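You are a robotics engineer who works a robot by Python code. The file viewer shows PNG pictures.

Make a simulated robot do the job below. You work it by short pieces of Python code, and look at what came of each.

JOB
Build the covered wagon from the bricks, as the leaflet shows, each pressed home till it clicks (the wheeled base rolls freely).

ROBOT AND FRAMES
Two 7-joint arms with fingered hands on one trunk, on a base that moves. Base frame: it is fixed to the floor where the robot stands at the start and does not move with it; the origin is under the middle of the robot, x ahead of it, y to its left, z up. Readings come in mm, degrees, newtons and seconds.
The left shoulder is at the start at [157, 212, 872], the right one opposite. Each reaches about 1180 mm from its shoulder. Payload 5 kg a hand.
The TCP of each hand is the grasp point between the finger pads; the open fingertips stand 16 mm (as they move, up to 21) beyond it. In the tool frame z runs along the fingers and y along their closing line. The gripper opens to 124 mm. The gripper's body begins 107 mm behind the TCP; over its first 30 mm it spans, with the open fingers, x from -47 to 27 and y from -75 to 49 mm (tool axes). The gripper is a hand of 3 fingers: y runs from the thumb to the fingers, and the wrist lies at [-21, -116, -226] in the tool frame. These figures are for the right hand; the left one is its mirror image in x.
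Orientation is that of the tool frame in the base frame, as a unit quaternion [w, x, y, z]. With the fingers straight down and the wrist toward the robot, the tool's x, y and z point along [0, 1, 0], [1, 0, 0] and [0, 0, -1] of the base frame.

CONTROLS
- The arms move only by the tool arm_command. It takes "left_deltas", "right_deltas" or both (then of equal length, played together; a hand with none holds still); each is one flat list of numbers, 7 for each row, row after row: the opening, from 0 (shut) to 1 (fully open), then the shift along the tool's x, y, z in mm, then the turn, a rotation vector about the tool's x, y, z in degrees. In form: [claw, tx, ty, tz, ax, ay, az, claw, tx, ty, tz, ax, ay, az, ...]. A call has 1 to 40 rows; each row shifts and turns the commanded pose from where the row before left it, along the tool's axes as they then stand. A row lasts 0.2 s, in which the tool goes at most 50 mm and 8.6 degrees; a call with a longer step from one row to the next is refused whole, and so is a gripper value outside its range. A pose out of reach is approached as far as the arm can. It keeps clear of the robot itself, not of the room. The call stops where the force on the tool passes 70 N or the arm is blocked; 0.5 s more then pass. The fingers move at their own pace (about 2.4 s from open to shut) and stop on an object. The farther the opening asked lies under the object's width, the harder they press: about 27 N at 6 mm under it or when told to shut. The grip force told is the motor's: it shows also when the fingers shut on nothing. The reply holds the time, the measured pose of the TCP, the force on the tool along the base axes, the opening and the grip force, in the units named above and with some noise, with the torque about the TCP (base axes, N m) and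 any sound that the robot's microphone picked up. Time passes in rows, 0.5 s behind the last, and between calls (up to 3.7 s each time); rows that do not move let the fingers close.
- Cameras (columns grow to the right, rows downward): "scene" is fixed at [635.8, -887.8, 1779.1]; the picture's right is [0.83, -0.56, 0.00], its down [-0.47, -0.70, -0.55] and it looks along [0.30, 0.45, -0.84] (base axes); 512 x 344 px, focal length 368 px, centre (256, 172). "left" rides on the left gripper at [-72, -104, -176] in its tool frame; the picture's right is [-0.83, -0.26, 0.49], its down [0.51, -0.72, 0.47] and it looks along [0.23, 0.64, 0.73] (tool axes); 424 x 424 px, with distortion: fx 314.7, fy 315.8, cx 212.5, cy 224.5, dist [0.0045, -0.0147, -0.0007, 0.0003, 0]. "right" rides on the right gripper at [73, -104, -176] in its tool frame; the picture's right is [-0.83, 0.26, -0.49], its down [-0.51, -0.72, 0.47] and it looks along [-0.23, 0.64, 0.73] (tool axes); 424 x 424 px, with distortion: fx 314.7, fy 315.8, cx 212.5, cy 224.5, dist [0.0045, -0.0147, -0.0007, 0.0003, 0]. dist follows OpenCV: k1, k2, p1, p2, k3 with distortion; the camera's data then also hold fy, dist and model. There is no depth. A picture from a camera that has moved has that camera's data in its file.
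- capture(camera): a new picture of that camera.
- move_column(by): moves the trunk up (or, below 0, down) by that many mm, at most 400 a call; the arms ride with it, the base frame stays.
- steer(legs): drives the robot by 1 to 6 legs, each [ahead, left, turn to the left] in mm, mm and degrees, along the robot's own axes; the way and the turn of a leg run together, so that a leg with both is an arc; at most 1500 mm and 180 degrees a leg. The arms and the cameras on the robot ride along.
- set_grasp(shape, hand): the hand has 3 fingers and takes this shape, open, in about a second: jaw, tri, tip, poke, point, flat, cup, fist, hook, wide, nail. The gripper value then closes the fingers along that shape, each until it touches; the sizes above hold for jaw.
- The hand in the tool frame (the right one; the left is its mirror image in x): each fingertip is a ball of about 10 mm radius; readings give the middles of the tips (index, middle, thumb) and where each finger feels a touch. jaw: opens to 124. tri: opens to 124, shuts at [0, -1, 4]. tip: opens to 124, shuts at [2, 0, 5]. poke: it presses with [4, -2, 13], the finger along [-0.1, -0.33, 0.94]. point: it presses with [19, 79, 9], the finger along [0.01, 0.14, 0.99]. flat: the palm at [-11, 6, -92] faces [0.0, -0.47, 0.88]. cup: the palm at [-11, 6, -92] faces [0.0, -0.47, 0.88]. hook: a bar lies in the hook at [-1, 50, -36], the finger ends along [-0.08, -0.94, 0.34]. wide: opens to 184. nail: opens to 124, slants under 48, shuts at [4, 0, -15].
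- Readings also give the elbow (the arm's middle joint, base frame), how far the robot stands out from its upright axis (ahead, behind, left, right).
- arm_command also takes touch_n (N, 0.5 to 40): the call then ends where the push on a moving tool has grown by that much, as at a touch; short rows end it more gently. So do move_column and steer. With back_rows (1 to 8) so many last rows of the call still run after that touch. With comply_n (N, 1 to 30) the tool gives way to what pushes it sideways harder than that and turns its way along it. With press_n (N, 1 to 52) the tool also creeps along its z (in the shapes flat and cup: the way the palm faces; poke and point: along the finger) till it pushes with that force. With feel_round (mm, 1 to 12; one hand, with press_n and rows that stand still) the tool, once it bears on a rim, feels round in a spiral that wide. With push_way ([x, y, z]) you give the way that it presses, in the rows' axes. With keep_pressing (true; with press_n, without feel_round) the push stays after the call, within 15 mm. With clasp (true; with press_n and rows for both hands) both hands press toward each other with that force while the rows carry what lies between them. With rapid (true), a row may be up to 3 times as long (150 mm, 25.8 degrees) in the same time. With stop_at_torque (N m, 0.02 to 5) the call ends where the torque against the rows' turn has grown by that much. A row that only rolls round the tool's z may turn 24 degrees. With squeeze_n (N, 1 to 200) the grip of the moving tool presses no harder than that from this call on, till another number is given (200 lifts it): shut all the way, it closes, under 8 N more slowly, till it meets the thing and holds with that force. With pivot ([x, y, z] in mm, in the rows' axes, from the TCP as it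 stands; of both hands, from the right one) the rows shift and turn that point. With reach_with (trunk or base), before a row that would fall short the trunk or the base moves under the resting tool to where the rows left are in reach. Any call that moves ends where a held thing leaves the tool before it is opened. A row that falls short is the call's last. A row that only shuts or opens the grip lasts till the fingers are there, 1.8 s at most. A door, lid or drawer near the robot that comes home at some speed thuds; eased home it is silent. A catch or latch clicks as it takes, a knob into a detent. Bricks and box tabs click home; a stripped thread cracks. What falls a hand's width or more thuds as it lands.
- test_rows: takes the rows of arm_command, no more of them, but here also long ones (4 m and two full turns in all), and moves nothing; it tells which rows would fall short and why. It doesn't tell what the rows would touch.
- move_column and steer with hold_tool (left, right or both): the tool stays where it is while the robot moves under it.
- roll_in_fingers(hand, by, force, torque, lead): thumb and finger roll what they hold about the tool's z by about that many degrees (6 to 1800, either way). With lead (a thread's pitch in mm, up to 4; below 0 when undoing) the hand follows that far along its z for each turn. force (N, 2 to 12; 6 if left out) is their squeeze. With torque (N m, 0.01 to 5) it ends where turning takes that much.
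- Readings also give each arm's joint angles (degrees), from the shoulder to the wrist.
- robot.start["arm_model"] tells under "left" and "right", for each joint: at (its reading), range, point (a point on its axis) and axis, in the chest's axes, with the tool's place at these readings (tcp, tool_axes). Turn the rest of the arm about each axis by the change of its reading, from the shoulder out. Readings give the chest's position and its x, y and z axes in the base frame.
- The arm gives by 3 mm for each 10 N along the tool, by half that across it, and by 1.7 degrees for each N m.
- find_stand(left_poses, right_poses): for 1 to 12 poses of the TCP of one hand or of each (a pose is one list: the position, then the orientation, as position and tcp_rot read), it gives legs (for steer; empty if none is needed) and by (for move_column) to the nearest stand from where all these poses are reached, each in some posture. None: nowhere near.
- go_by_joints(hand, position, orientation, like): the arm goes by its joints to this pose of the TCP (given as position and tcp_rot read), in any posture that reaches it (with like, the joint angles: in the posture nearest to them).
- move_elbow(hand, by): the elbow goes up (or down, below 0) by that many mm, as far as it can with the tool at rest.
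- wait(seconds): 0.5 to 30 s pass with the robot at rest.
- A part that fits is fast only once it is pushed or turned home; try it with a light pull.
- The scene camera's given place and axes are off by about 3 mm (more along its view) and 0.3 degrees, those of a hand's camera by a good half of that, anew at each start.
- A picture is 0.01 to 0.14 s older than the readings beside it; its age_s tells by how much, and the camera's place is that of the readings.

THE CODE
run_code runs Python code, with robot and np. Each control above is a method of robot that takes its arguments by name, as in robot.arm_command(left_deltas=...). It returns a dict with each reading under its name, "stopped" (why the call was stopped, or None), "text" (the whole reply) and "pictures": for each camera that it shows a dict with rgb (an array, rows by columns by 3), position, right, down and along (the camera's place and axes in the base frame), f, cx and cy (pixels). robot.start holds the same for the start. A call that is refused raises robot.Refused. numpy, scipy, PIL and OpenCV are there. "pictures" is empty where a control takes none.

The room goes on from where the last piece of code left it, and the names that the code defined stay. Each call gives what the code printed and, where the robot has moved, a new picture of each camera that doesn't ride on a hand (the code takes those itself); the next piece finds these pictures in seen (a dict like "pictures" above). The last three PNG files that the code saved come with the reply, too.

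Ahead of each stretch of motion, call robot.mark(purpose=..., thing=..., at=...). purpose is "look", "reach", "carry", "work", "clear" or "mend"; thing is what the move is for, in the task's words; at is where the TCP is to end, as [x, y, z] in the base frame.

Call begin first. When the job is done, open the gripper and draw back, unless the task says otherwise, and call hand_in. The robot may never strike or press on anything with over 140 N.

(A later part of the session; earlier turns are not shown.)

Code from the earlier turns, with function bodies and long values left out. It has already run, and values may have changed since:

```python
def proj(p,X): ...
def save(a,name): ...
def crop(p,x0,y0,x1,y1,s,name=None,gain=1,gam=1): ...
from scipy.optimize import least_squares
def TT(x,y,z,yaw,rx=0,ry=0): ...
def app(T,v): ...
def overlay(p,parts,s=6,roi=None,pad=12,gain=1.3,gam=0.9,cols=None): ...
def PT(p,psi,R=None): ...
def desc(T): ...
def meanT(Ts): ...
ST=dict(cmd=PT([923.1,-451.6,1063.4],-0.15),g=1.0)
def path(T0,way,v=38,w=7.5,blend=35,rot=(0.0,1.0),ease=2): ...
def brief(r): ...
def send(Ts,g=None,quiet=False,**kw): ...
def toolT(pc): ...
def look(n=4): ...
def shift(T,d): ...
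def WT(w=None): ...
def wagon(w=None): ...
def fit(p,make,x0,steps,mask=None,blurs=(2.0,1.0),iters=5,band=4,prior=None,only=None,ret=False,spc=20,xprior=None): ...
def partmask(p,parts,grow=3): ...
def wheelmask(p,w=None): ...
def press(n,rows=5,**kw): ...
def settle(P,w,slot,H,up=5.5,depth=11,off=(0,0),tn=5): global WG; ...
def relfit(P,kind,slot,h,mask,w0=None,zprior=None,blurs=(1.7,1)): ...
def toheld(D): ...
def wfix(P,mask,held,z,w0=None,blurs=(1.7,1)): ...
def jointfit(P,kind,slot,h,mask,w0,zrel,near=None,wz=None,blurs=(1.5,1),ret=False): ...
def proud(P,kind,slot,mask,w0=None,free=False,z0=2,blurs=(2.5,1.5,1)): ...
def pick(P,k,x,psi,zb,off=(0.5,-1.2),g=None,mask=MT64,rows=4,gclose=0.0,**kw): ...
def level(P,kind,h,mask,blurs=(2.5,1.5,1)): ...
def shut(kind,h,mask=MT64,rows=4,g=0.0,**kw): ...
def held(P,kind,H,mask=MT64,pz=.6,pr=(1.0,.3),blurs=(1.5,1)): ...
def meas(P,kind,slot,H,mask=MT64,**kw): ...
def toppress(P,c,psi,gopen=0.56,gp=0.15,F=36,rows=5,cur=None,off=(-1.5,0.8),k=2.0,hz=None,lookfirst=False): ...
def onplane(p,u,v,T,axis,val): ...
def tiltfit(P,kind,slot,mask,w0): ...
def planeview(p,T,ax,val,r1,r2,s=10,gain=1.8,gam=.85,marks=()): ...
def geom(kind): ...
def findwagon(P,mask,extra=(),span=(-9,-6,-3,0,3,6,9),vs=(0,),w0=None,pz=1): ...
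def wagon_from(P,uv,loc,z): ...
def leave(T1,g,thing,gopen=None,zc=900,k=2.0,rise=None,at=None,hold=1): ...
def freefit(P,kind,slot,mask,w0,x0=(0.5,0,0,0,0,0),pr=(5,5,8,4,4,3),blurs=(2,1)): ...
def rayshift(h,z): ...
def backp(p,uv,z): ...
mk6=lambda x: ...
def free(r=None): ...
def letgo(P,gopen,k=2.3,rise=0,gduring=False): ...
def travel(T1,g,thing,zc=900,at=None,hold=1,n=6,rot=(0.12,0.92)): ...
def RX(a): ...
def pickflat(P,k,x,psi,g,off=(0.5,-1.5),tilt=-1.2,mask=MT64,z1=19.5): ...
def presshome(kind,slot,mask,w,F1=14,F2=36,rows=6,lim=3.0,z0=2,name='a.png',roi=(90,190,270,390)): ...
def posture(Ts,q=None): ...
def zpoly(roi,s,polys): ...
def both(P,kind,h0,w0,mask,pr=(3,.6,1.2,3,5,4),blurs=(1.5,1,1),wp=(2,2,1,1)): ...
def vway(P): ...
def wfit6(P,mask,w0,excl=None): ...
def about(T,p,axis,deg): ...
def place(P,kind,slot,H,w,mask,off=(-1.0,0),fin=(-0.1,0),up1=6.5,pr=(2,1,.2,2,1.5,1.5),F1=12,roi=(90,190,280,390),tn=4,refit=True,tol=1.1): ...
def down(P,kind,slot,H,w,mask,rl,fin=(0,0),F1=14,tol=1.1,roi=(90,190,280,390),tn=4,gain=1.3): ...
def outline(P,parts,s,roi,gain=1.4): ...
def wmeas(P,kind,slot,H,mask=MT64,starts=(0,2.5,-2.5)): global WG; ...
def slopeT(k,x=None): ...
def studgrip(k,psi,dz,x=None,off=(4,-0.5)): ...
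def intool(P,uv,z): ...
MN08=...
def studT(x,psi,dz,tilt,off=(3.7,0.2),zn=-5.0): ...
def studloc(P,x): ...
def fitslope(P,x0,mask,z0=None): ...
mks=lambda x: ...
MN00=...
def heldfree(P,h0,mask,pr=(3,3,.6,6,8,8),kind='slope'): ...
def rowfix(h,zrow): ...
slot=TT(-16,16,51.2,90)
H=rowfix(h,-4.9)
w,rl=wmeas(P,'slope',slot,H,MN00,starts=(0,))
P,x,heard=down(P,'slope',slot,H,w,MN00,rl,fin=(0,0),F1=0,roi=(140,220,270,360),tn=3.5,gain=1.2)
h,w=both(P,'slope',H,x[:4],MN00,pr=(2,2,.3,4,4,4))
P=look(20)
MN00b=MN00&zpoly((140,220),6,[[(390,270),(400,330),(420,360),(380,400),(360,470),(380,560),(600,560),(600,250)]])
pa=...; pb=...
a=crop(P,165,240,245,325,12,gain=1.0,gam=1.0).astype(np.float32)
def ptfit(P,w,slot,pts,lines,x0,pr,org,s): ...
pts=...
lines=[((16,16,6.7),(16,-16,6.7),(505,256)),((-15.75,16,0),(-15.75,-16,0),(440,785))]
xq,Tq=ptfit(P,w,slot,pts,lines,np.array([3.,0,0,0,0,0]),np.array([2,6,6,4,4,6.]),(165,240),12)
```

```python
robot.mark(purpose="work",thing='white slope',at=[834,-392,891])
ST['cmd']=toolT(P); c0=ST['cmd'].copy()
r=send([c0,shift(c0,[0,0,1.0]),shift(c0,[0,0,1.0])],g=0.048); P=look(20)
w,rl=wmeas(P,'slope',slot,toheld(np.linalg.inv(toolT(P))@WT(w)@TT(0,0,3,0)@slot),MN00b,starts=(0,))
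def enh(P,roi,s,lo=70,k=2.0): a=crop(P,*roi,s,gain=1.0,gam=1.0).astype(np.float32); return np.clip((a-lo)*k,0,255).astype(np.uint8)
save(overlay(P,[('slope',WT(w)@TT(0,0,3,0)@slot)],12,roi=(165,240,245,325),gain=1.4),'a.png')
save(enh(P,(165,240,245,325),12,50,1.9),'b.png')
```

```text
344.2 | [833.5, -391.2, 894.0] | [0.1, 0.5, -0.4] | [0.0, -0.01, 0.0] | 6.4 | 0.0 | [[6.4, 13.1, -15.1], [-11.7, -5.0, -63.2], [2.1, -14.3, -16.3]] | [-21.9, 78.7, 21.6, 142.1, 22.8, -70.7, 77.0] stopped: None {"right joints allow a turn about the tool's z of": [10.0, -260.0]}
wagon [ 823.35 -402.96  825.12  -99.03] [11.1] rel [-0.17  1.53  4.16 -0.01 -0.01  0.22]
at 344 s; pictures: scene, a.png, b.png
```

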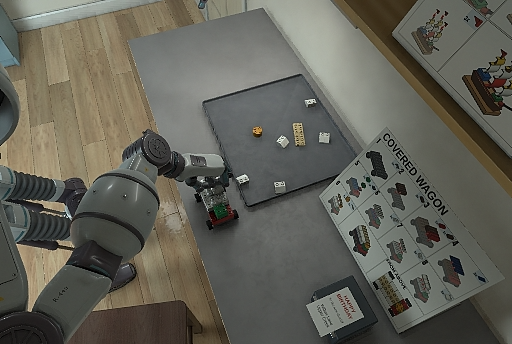

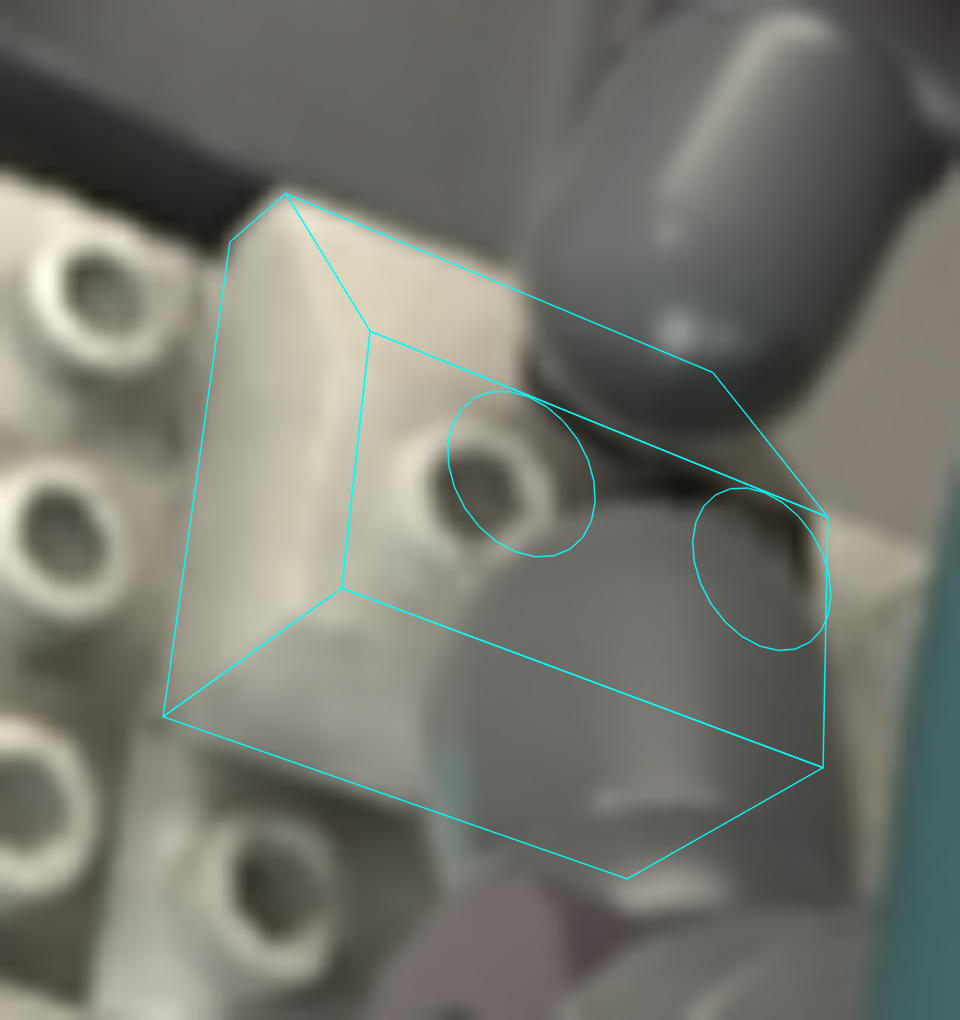

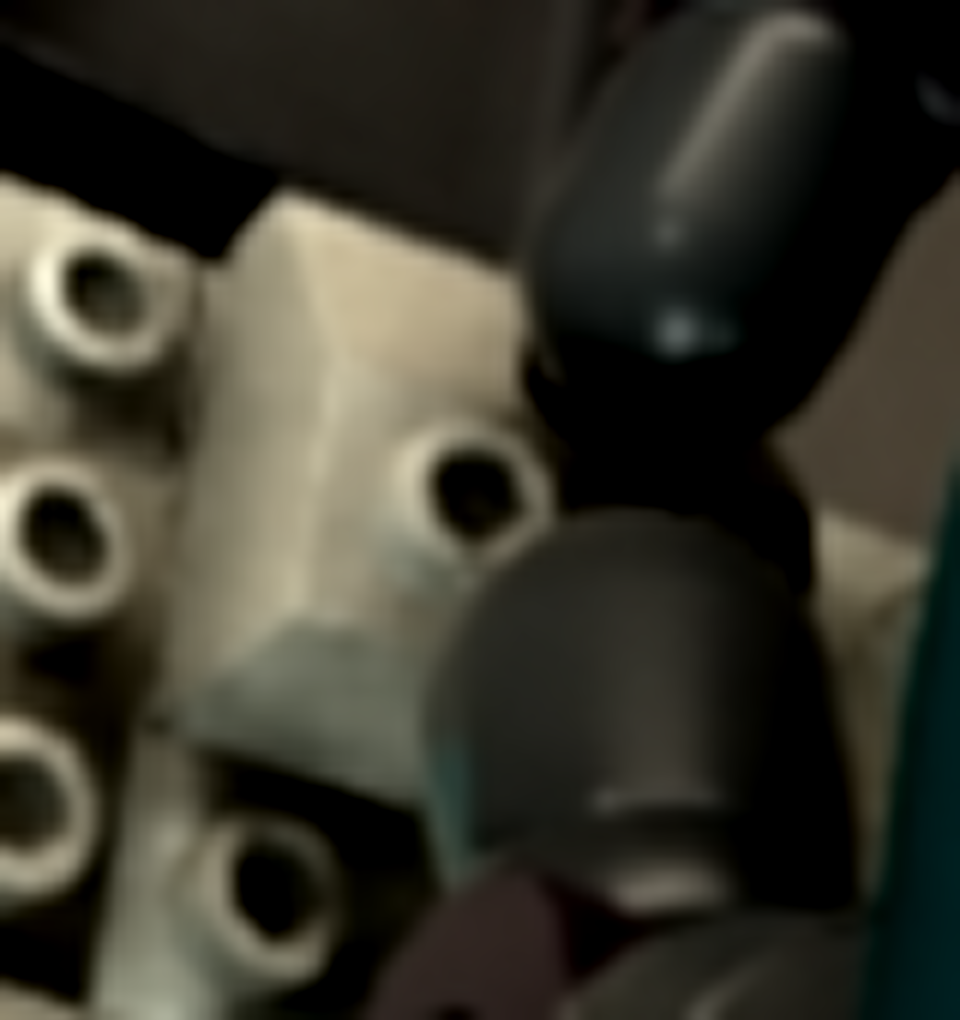

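```python
pts=[((16,15.75,6.7),(284,192)),((0,15.75,19.2),(337,362)),((-15.75,15.75,19.2),(298,622)),((-15.75,15.75,0),(150,725)),((-8,8,23.7),(473,490))]
lines=[((16,16,6.7),(16,-16,6.7),(510,268)),((-15.75,16,0),(-15.75,-16,0),(418,812))]
xq,Tq=ptfit(P,w,slot,pts,lines,np.array([3.3,0,0,0,0,0]),np.array([.5,6,6,1,1,4.]),(165,240),12)
print('row in tool',(np.linalg.inv(toolT(P))@Tq@[-8,0,19.2,1]).round(1),'yaw in tool',toheld(np.linalg.inv(toolT(P))@Tq).round(1))
def nailpose(w,slot,up,tilt,sx=-2.0,sy=0,nail=(3.8,8.3,-4.4),yaw=-9,flip=False):
    c=app(WT(w)@slot,np.array([sx,sy,19.2+up])); psi=w[3]+90+yaw; T=PT([0,0,0],psi)@RX(tilt); T[:3,3]=c-T[:3,:3]@np.array(nail); return T
Tn=nailpose(w,slot,3.3+1.8,-1,sx=-2.3,sy=-0.5); print(desc(Tn),desc(toolT(P)))
ST['cmd']=toolT(P)
r=send(path(ST['cmd'],[Tn],v=3,w=2.5,ease=0)+[Tn]); P=look(10)
w,rl=wmeas(P,'slope',slot,toheld(np.linalg.inv(toolT(P))@WT(w)@TT(0,0,3,0)@slot),MN00b,starts=(0,))
print('index nail on slope',(np.linalg.inv(WT(w)@slot)@toolT(P)@[3.8,8.3,-4.4,1]).round(1),'thumb',(np.linalg.inv(WT(w)@slot)@toolT(P)@[3,-6.5,-5.8,1]).round(1))
save(enh(P,(165,240,245,325),12,40,1.8),'b.png')
```

```text
up,roll,pitch,du,dv,yaw [ 3.36  4.8  -5.24  0.35  0.23  0.09] res [-0.2 -0.1 -0.3 -1.6 -0.8 -0.3  0.1  0.6  1.2  1.5 -0.8  0.7]
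row in tool [ 2.8 -0.6 -4.6  1. ] yaw in tool [ 3.9  7.4 14.6 10.9 -1.3 -0.3]
[ 830.32 -390.87  896.08  -18.03   -1.      0.  ] [ 832.58 -390.06  893.71  -19.65   -5.14   -3.06]
345.2 | [833.6, -390.8, 895.9] | [1.4, 0.1, -0.8] | [0.01, -0.01, 0.02] | 6.9 | 0.1 | [[6.4, 13.1, -15.1], [-11.8, -4.2, -56.9], [2.3, -14.2, -15.5]] | [-23.1, 75.7, 26.7, 140.4, 31.5, -67.4, 69.5] stopped: None {"right joints allow a turn about the tool's z of": [90.0, -240.0]}
wagon [ 824.4  -404.18  826.28  -99.07] [12.0] rel [-1.05 -1.24  1.84 -0.   -0.    0.04]
index nail on slope [-1.  -0.1 23.3  1. ] thumb [-15.8   1.3  24.4   1. ]
at 345 s; pictures: scene, b.png
```

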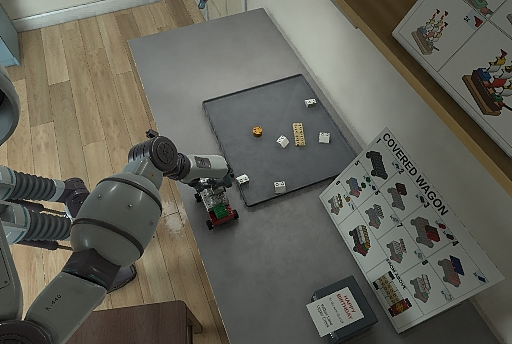

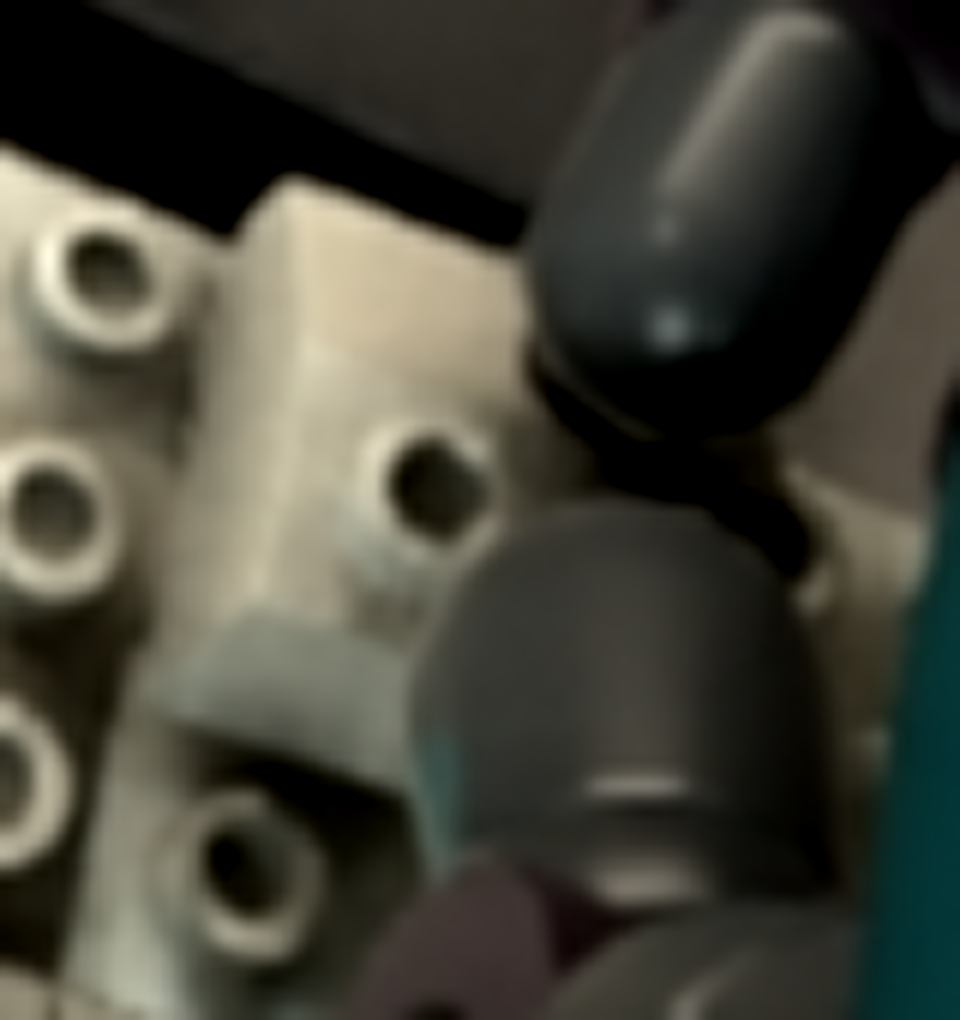

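```python
ST['cmd']=toolT(P); r=send([shift(ST['cmd'],-1.7*WT(w)[:3,1])],quiet=True)
r=press(10,5); P=look(14)
w,rl=wmeas(P,'slope',slot,toheld(np.linalg.inv(toolT(P))@WT(w)@TT(0,0,2,0)@slot),MN00b,starts=(0,))
print('index nail on slope',(np.linalg.inv(WT(w)@slot)@toolT(P)@[3.8,8.3,-4.4,1]).round(1),[None if t is None else (np.linalg.inv(WT(w)@slot)@toolT(P)@[*t,1])[:3].round(1) for t in r.get('right_touch') or []])
save(overlay(P,[('slope',WT(w)@TT(0,0,1.5,0)@slot)],12,roi=(165,240,245,325),gain=1.4),'a.png')
save(enh(P,(165,240,245,325),12,40,1.8),'b.png')
```

```text
347.4 | [831.1, -390.1, 892.0] | [2.9, 0.0, 11.0] | [0.05, -0.1, -0.04] | 5.9 | 0.0 | [[5.0, 13.0, -15.0], [-11.8, -4.2, -56.9], [2.3, -14.2, -15.5]] | [-23.0, 75.5, 25.9, 140.2, 30.7, -66.7, 69.8] stopped: None {'left_mean force': [-0.16, 0.23, -0.38], 'right_mean force': [1.92, -0.1, 7.21], 'right_touch': [[8.3, 9.6, -6.1], None, None], "right joints allow a turn about the tool's z of": [20.0, -240.0]}
wagon [ 824.91 -402.73  826.13  -98.31] [20.3] rel [ 1.72 -0.09  2.15  0.    0.   -0.75]
index nail on slope [-2.6 -0.1 18.9  1. ] [array([-0.7,  4.1, 20.6]), None, None]
at 348 s; pictures: scene, a.png, b.png
```

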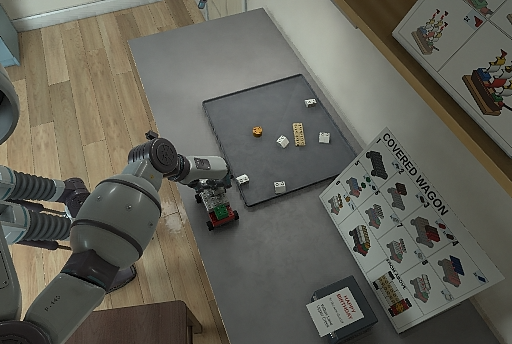

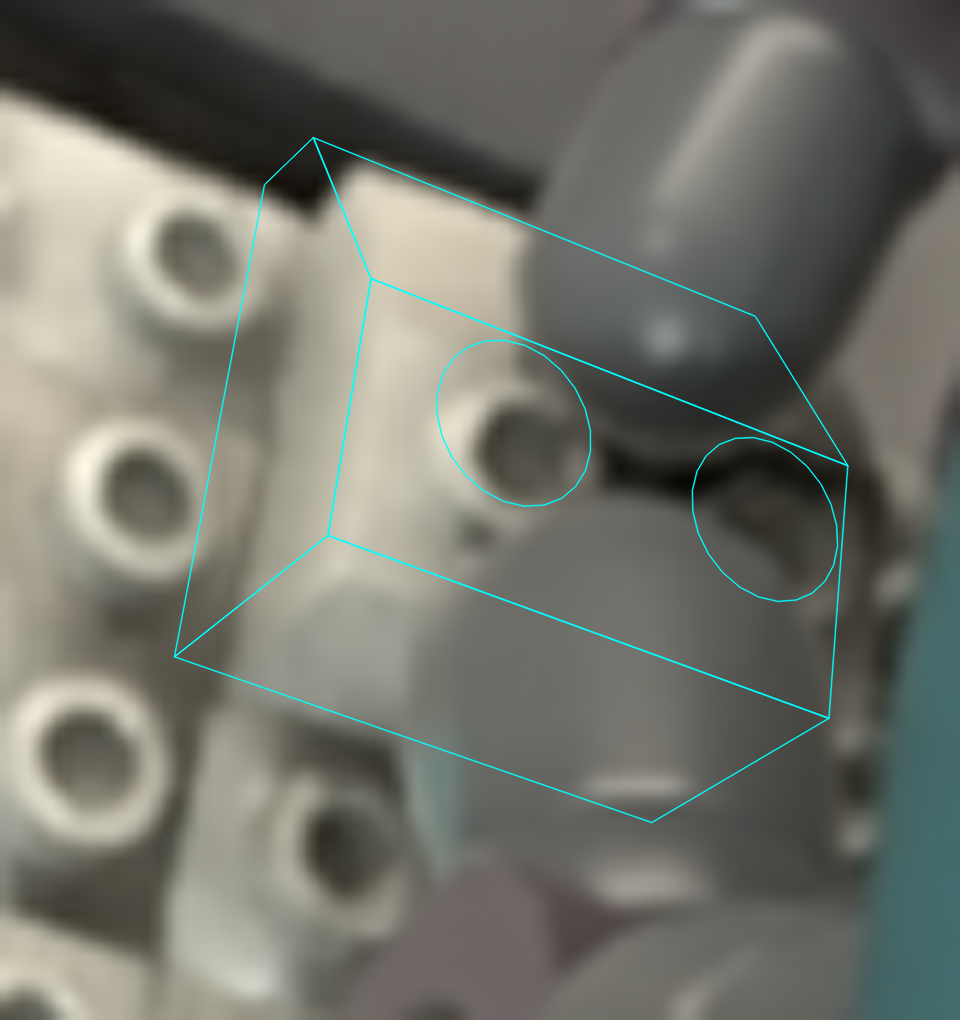

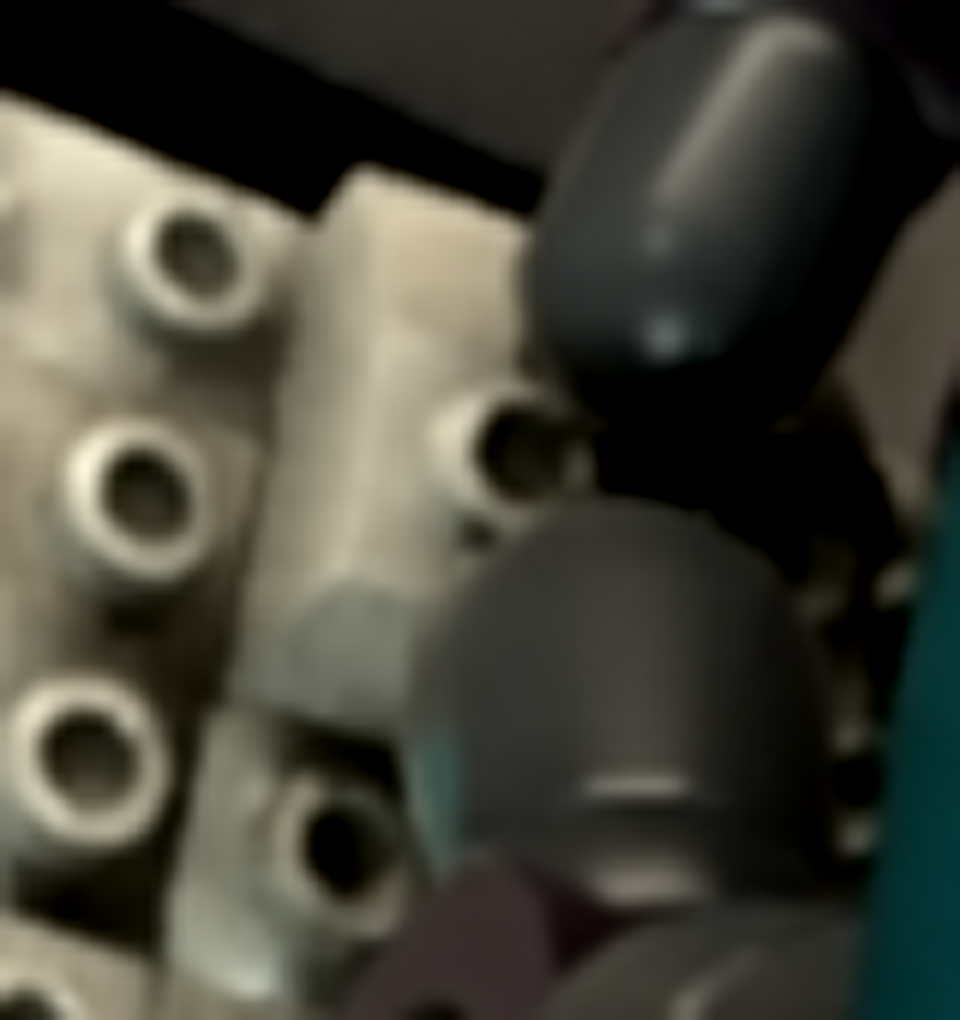

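```python
WG=np.array([823.9,-409,826.1,-99.0])
Hn=lambda w,up: toheld(np.linalg.inv(toolT(P))@WT(w)@TT(0,0,up,0)@slot)
w,rl=wmeas(P,'slope',slot,Hn(WG,2),MN00b,starts=(0,2.5,-2.5)); WG=w.copy()
onslope=lambda t:(np.linalg.inv(WT(w)@slot)@toolT(P)@[*t,1])[:3].round(1)
print([None if t is None else onslope(t) for t in ST['r'].get('right_touch') or []])
pts=[((16,15.75,6.7),(358,165)),((0,15.75,19.2),(385,325)),((-15.75,15.75,19.2),(335,590)),((-15.75,15.75,0),(228,700)),((-8,8,23.7),(518,452))]
lines=[((16,16,6.7),(16,-16,6.7),(530,215)),((-15.75,16,0),(-15.75,-16,0),(385,742))]
xq,Tq=ptfit(P,w,slot,pts,lines,np.array([2.5,0,0,0,0,0]),np.array([1.5,6,6,.7,.7,3.]),(165,240),12)
save(overlay(P,[('slope',Tq)]+wagon(w)[-1:],12,roi=(165,240,245,325),gain=1.4),'a.png')
```

```text
wagon [ 823.85 -406.42  825.49  -99.05] [12.0, 19.6, 12.1] rel [ 2.52  0.44  2.61 -0.    0.    0.05]
[array([-0.5,  8.1, 21.3]), None, None]
up,roll,pitch,du,dv,yaw [ 3.42  3.43 -8.1   0.13 -0.05  1.25] res [-0.3  0.  -0.5 -0.7  0.  -0.7  0.3 -0.3  0.4  1.5 -0.6  0.4]
at 348 s; pictures: a.png
```

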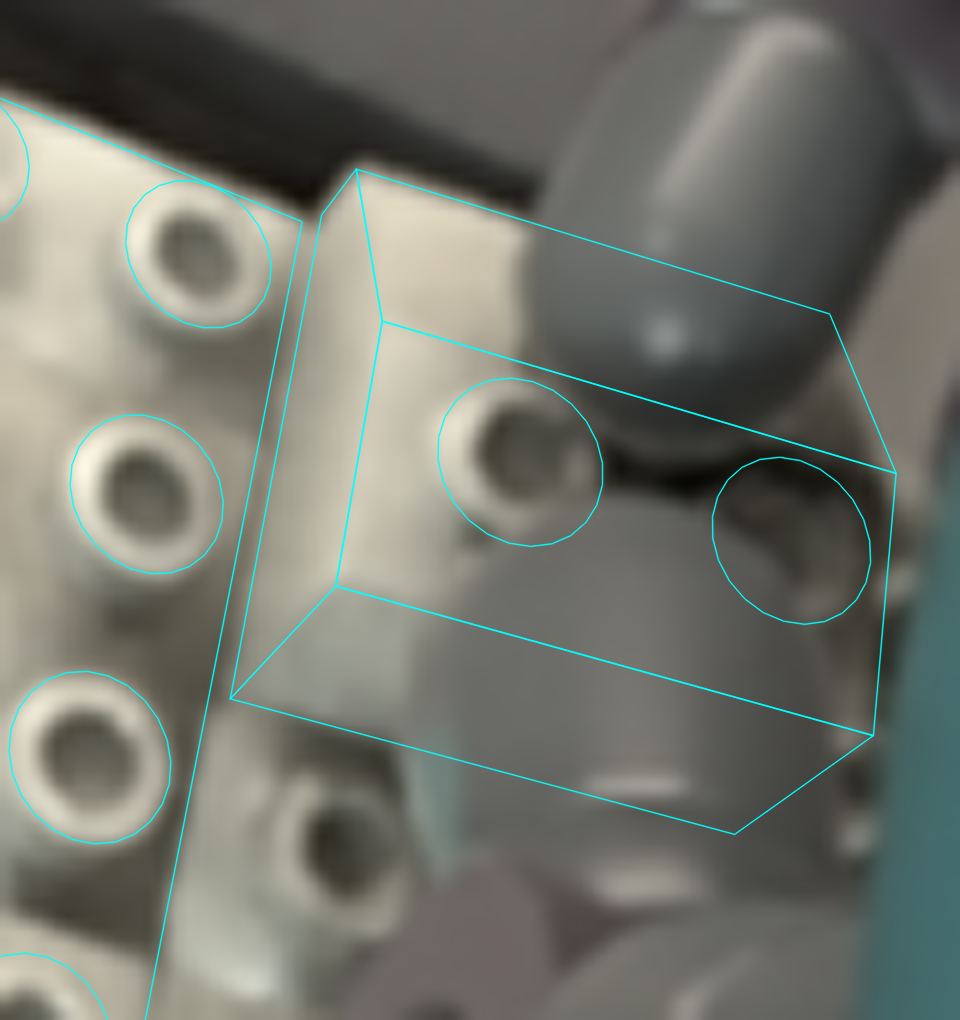

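```python
robot.mark(purpose="mend",thing='white slope',at=[829,-403,893])
cur=meanT([toolT(P),P['read']]); cur=toolT(P); ST['cmd']=shift(cur,[0,0,-4.5]); Rw=WT(w)[:3,:3]
T1=shift(cur,[0,0,6]); T2=shift(T1,Rw@[12.0,-2.0,0]); T3=shift(T2,[0,0,-1.5])
r=send([shift(cur,[0,0,-1.5]),shift(cur,[0,0,2]),T1]+path(T1,[T2],v=6,ease=0)+[T3,T3]); P=look(12)
w,rl=wmeas(P,'slope',slot,Hn(WG,3),MN00b,starts=(0,2.5,-2.5)); WG=w.copy()
print('corner',onslope([8.3,9.0,-5.0]),'thumb',onslope([-2.5,-6.5,-5.8]))
save(overlay(P,[('slope',WT(w)@TT(slot[0,3]+xq[3],slot[1,3],slot[2,3]+xq[0],0,xq[1],xq[2])@TT(0,0,0,90))]+wagon(w)[-1:],9,roi=(140,225,250,335),gain=1.3),'a.png')
```

```text
349.3 | [823.9, -400.5, 896.5] | [1.4, 0.2, 1.8] | [0.01, -0.02, -0.03] | 7.0 | 0.0 | [[5.0, 13.0, -15.0], [-11.8, -4.2, -56.9], [2.3, -14.2, -15.5]] | [-24.3, 72.0, 29.3, 140.3, 32.2, -67.0, 65.4] stopped: None {'right_touch': [[3.5, 8.0, -6.5], None, None], "right joints allow a turn about the tool's z of": [90.0, -240.0]}
wagon [ 824.93 -401.14  826.42  -97.85] [19.7, 19.6, 19.2] rel [ 5.72 -0.02  2.07 -0.   -0.   -1.2 ]
corner [ -5.1 -10.   23.8] thumb [-22.2 -18.1  24.1]
at 349 s; pictures: scene, a.png
```

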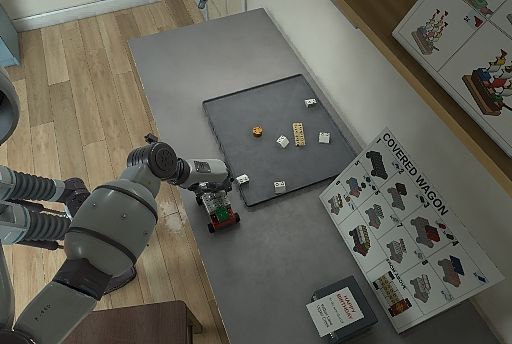

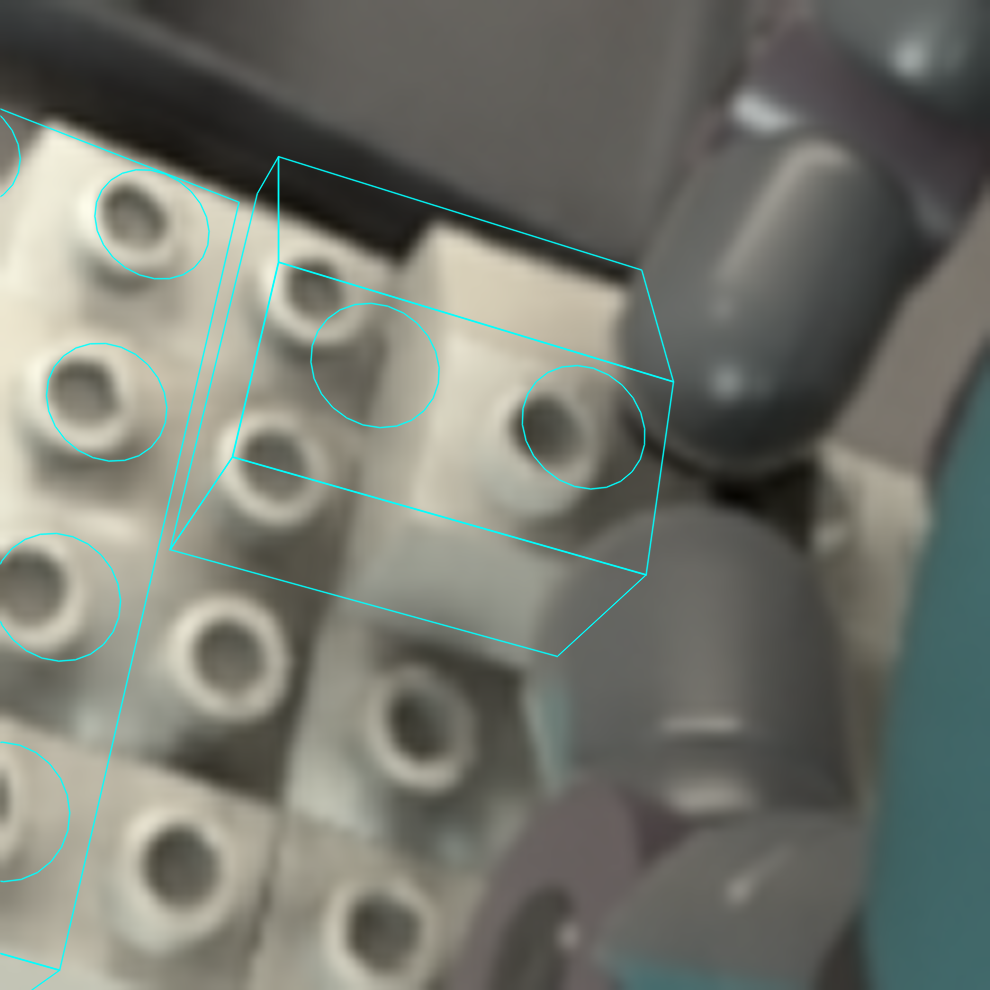

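```python
def wfind(P,mask,extra,w0,span=(-6,18),stepu=3):
    out=[]
    for du in np.arange(span[0],span[1]+.1,stepu):
        w1=np.array(w0,float); w1[:2]+=WT(w0)[:2,0]*du
        mk=mask&wheelmask(P,w1)
        if extra is not None: mk=mk&partmask(P,extra(w1))
        x,inf=fit(P,lambda x:wagon(x),w1,[.25,.25,.25,.3],mask=mk,prior=(3,3,1,1),blurs=(2,1),iters=4); out.append((inf['rms'],x))
    out.sort(key=lambda t:t[0]); print([(o[0],o[1][:2].round(1).tolist()) for o in out[:4]]); return out[0][1]
ex=lambda w:[('slope',WT(w)@TT(0,0,3,0)@slot)]
w=wfind(P,MN00b,ex,[823.85,-406.4,825.8,-99.05],span=(3,15)); WG=w.copy()
w,rl=wmeas(P,'slope',slot,Hn(WG,3),MN00b,starts=(0,)); WG=w.copy()
print('touch',onslope([3.5,8,-6.5]),'corner',onslope([8.3,9.0,-5.0]),'thumb',onslope([-2.5,-6.5,-5.8]))
save(overlay(P,[('slope',WT(w)@TT(slot[0,3]+xq[3],slot[1,3],slot[2,3]+xq[0],0,xq[1],xq[2])@TT(0,0,0,90))]+wagon(w)[-1:],9,roi=(140,225,250,335),gain=1.3),'a.png')
```

```text
[(12.1, [822.4, -415.0]), (12.3, [822.5, -415.0]), (18.3, [822.2, -416.5]), (19.3, [820.6, -420.7])]
wagon [ 822.37 -414.95  825.79  -99.03] [12.4] rel [ 0.01  0.03  2.98 -0.   -0.   -0.02]
touch [-6.6 -0.4 25.9] corner [-4.8  4.2 24.4] thumb [-21.8  -4.2  24.8]
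at 349 s; pictures: a.png
```

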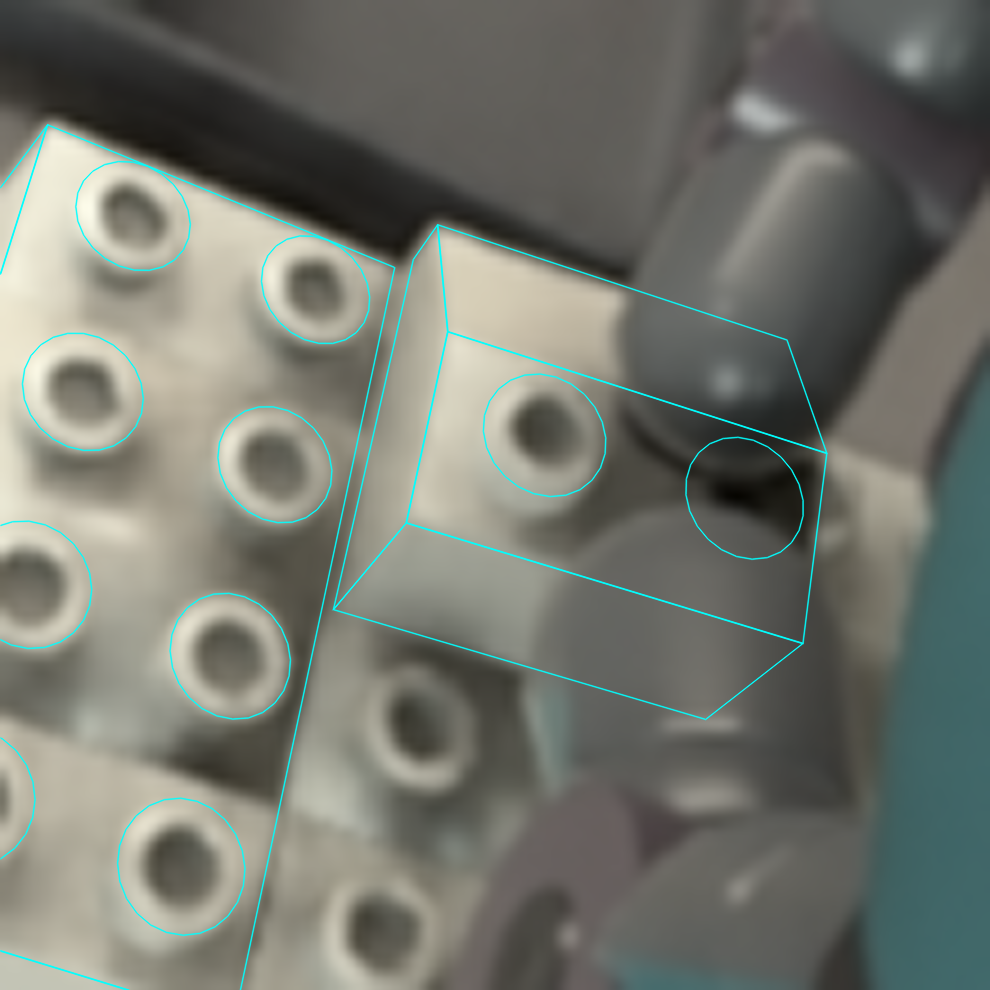

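```python
cur=toolT(P); ST['cmd']=shift(cur,[0,0,-0.7]); Rw=WT(w)[:3,:3]
T1=shift(cur,Rw@[0,2.5,2.0]); T2=shift(cur,Rw@[0,2.5,8])
r=send([T1,shift(T1,[0,0,3]),T2],g=0.048); assert free()
def corner(r=None):
    r=ST['r'] if r is None else r; return np.array(r['right_fingertips'][0])+[2.7,-3.8,9.2]
def cornerpose(w,slot,sx,sy,sz,cn,yaw=10,tilt=-1):
    c=app(WT(w)@slot,np.array([sx,sy,sz])); T=PT([0,0,0],w[3]+90+yaw)@RX(tilt); T[:3,3]=c-T[:3,:3]@cn; return T
Tn=cornerpose(w,slot,-2.0,-3.0,31,np.array([8.3,13.8,-5.2]))
r=send(path(ST['cmd'],[Tn],v=6,w=6,ease=1)+[Tn],g=0.12); P=look(12)
MN12=MN08
w,rl=wmeas(P,'slope',slot,Hn(WG,3),MN12,starts=(0,2.5,-2.5)); WG=w.copy()
print('corner',corner(),onslope(corner()))
save(overlay(P,[('slope',WT(w)@TT(slot[0,3]+xq[3],slot[1,3],slot[2,3]+xq[0],0,xq[1],xq[2])@TT(0,0,0,90))]+wagon(w)[-1:],9,roi=(140,225,250,335),gain=1.3),'a.png')
```

```text
350.2 | [827.3, -403.0, 903.6] | [0.4, -0.1, -0.5] | [-0.03, -0.01, -0.02] | 6.8 | 0.0 | [[5.7, 13.4, -14.1], [-11.8, -4.2, -56.9], [2.3, -14.2, -15.5]] | [-24.1, 71.9, 30.5, 140.4, 33.6, -67.7, 64.6] stopped: None {"right joints allow a turn about the tool's z of": [90.0, -240.0]}
351.9 | [824.8, -411.8, 902.8] | [0.0, 0.0, 0.1] | [0.01, 0.01, -0.03] | 12.5 | 0.0 | [[5.3, 17.3, -14.0], [-11.8, -4.2, -56.9], [2.3, -17.9, -16.3]] | [-30.8, 69.1, 39.6, 136.4, 47.4, -55.4, 38.1] stopped: None {"right joints allow a turn about the tool's z of": [110.0, -220.0]}
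wagon [ 822.14 -414.53  825.33  -98.98] [10.8, 10.8, 10.8] rel [ 0.39  0.31  3.45 -0.    0.   -0.05]
corner [ 8.  13.5 -4.8] [-1.7 -2.6 31.5]
at 352 s; pictures: scene, a.png
```

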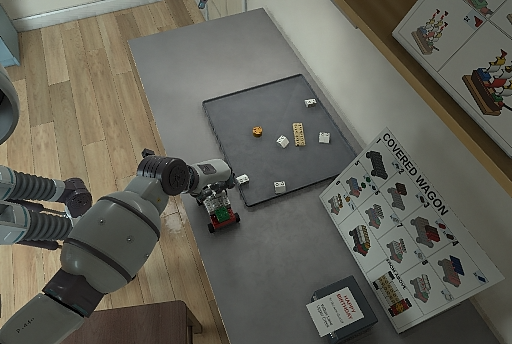

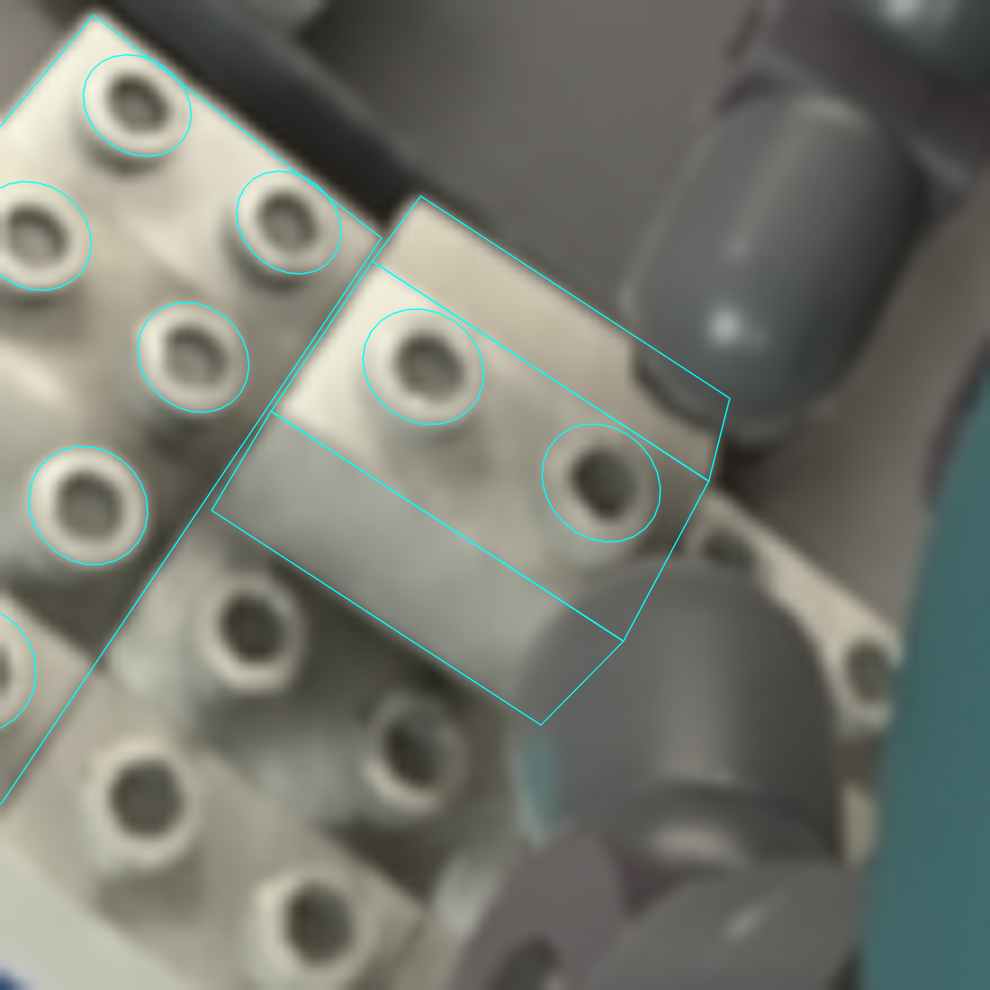

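```python
cur=toolT(P); ST['cmd']=cur; T1=shift(cur,WT(w)[:3,:3]@[-0.3,-0.7,-3])
r=send([T1]+[shift(T1,[0,0,-2*i]) for i in range(1,6)],touch_n=3); 
r=press(12,4); P=look(14)
w=wfind(P,MN12,ex,WG,span=(-3,3)); WG=w.copy()
print('corner',onslope(corner()),[None if t is None else onslope(t) for t in r.get('right_touch') or []])
xx,mkp=freefit(P,'slope',slot,MN12,w,(2,1,-2,0,0,0),pr=(2,5,6,.6,.6,2),blurs=(2,1,1))
save(overlay(P,mkp(xx)[-2:],9,roi=(140,225,250,335),gain=1.3),'a.png')
```

```text
353.4 | [824.7, -412.0, 898.2] | [-1.0, 0.8, 1.9] | [-0.01, -0.02, -0.01] | 14.1 | 0.1 | [[4.7, 17.6, -14.4], [-11.8, -4.2, -56.9], [2.3, -17.9, -16.3]] | [-30.6, 69.0, 38.7, 136.1, 46.7, -54.9, 38.3] stopped: stopped in row 5 (right hand): the force on the tool changed by as much as was asked; the commanded pose now lies on the row's line, as far along as the tool got {'right_touch': [[5.6, 10.3, -5.1], None, None], "right joints allow a turn about the tool's z of": [110.0, -220.0], 'stopped in row 5 (right hand)': "the force on the tool changed by as much as was asked; the commanded pose now lies on the row's line, as far along as the tool got"}
354.8 | [826.4, -413.5, 891.3] | [2.3, 0.1, 10.9] | [0.12, -0.15, 0.0] | 14.5 | 0.1 | [[5.1, 17.6, -15.2], [-11.8, -4.2, -56.9], [2.3, -17.9, -16.3]] | [-30.4, 69.0, 37.3, 135.6, 45.5, -53.7, 38.7] stopped: None {'left_mean force': [-0.08, -0.04, 0.28], 'right_mean force': [1.65, 0.1, 5.59], 'right_touch': [[10.7, 12.9, -6.3], None, None], "right joints allow a turn about the tool's z of": [80.0, -220.0]}
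[(10.9, [821.4, -413.4]), (10.9, [821.4, -413.4]), (17.4, [821.7, -415.5])]
corner [-1.2 -4.6 20.9] [array([-2.5, -1.9, 21.2]), None, None]
wagon [ 821.34 -413.43  825.96  -98.88] up,roll,pitch,du,dv,yaw [ 1.69  5.06 -0.4  -0.06  0.63  1.07] [0.54 0.32 0.41 0.17 0.29 0.3 ] 11.0
at 355 s; pictures: scene, a.png
```

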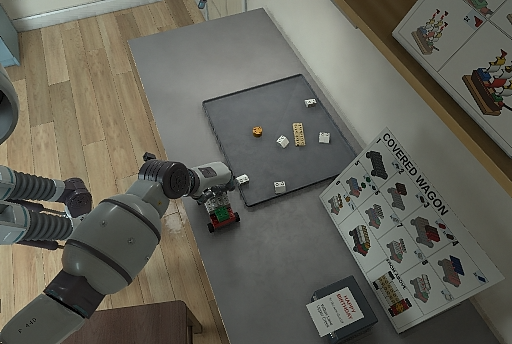

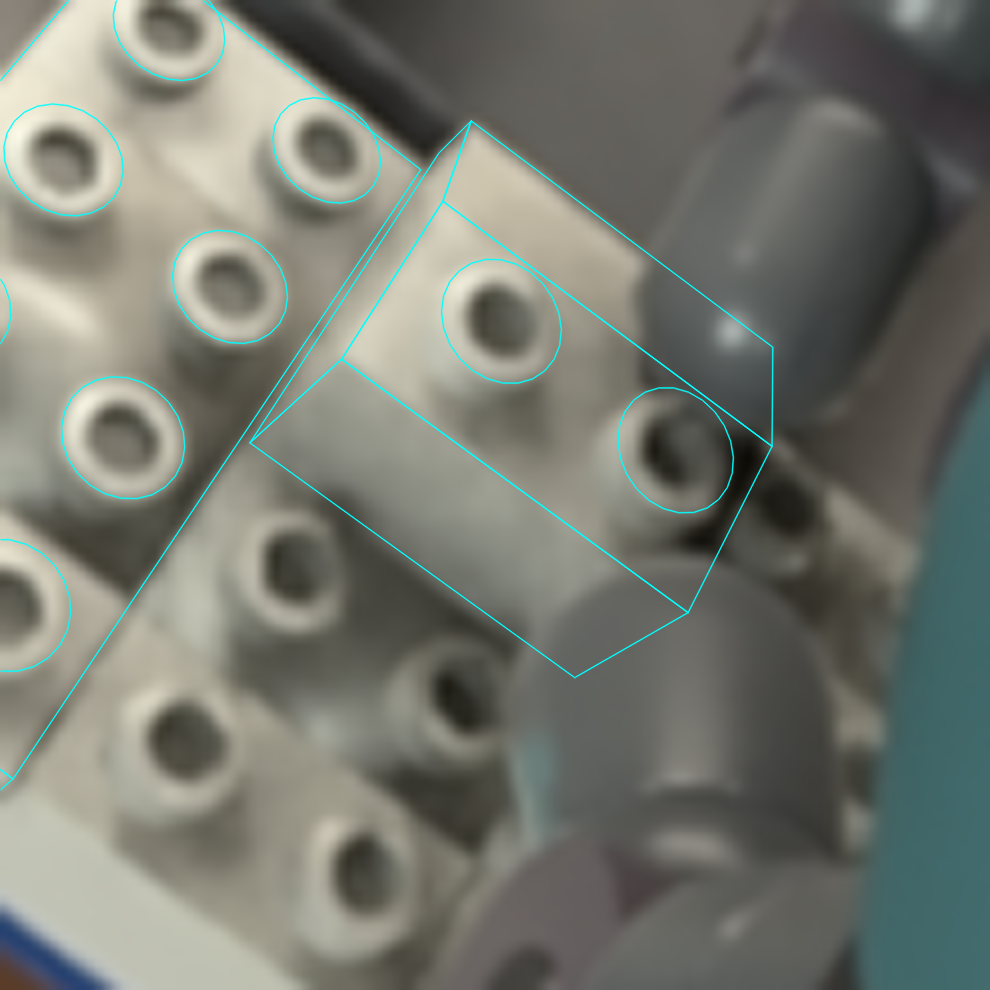

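```python
robot.mark(purpose="work",thing="white slope",at=[826,-413,889])
r=press(24,5); P=look(8); print('heard',r.get('heard'),'touch',r.get('right_touch'))
t=r['right_touch'][0]
if t is not None: print(onslope(t))
x,mkp=freefit(P,'slope',slot,MN12,w,x0=(0.8,0,0,0,0,0))
roi=(90,190,280,390)
save(np.hstack([enh(P,roi,4),overlay(P,mkp(x)[-1:],4,roi=roi,gain=1.2)]),'a.png')
```

```text
356.3 | [826.9, -411.0, 889.5] | [4.0, -1.1, 25.2] | [0.27, -0.24, -0.03] | 15.0 | 0.0 | [[4.2, 17.4, -16.0], [-11.8, -4.2, -56.9], [2.3, -17.9, -16.3]] | [-30.1, 68.9, 36.7, 135.4, 44.9, -52.9, 39.0] stopped: None {'left_mean force': [-0.23, 0.14, -0.07], 'right_mean force': [3.44, -0.74, 20.29], 'right_touch': [[9.7, 11.0, -6.8], None, None], "right joints allow a turn about the tool's z of": [80.0, -220.0], 'heard': 'click'}
heard click touch [[9.7, 11.0, -6.8], None, None]
[-0.8 -1.5 19.3]
wagon [ 823.79 -412.03  825.24  -98.92] up,roll,pitch,du,dv,yaw [-8.97  5.77  0.53  0.92  7.79  0.84] [0.58 0.34 0.62 0.17 0.42 0.38] 11.7
at 356 s; pictures: scene, a.png
```

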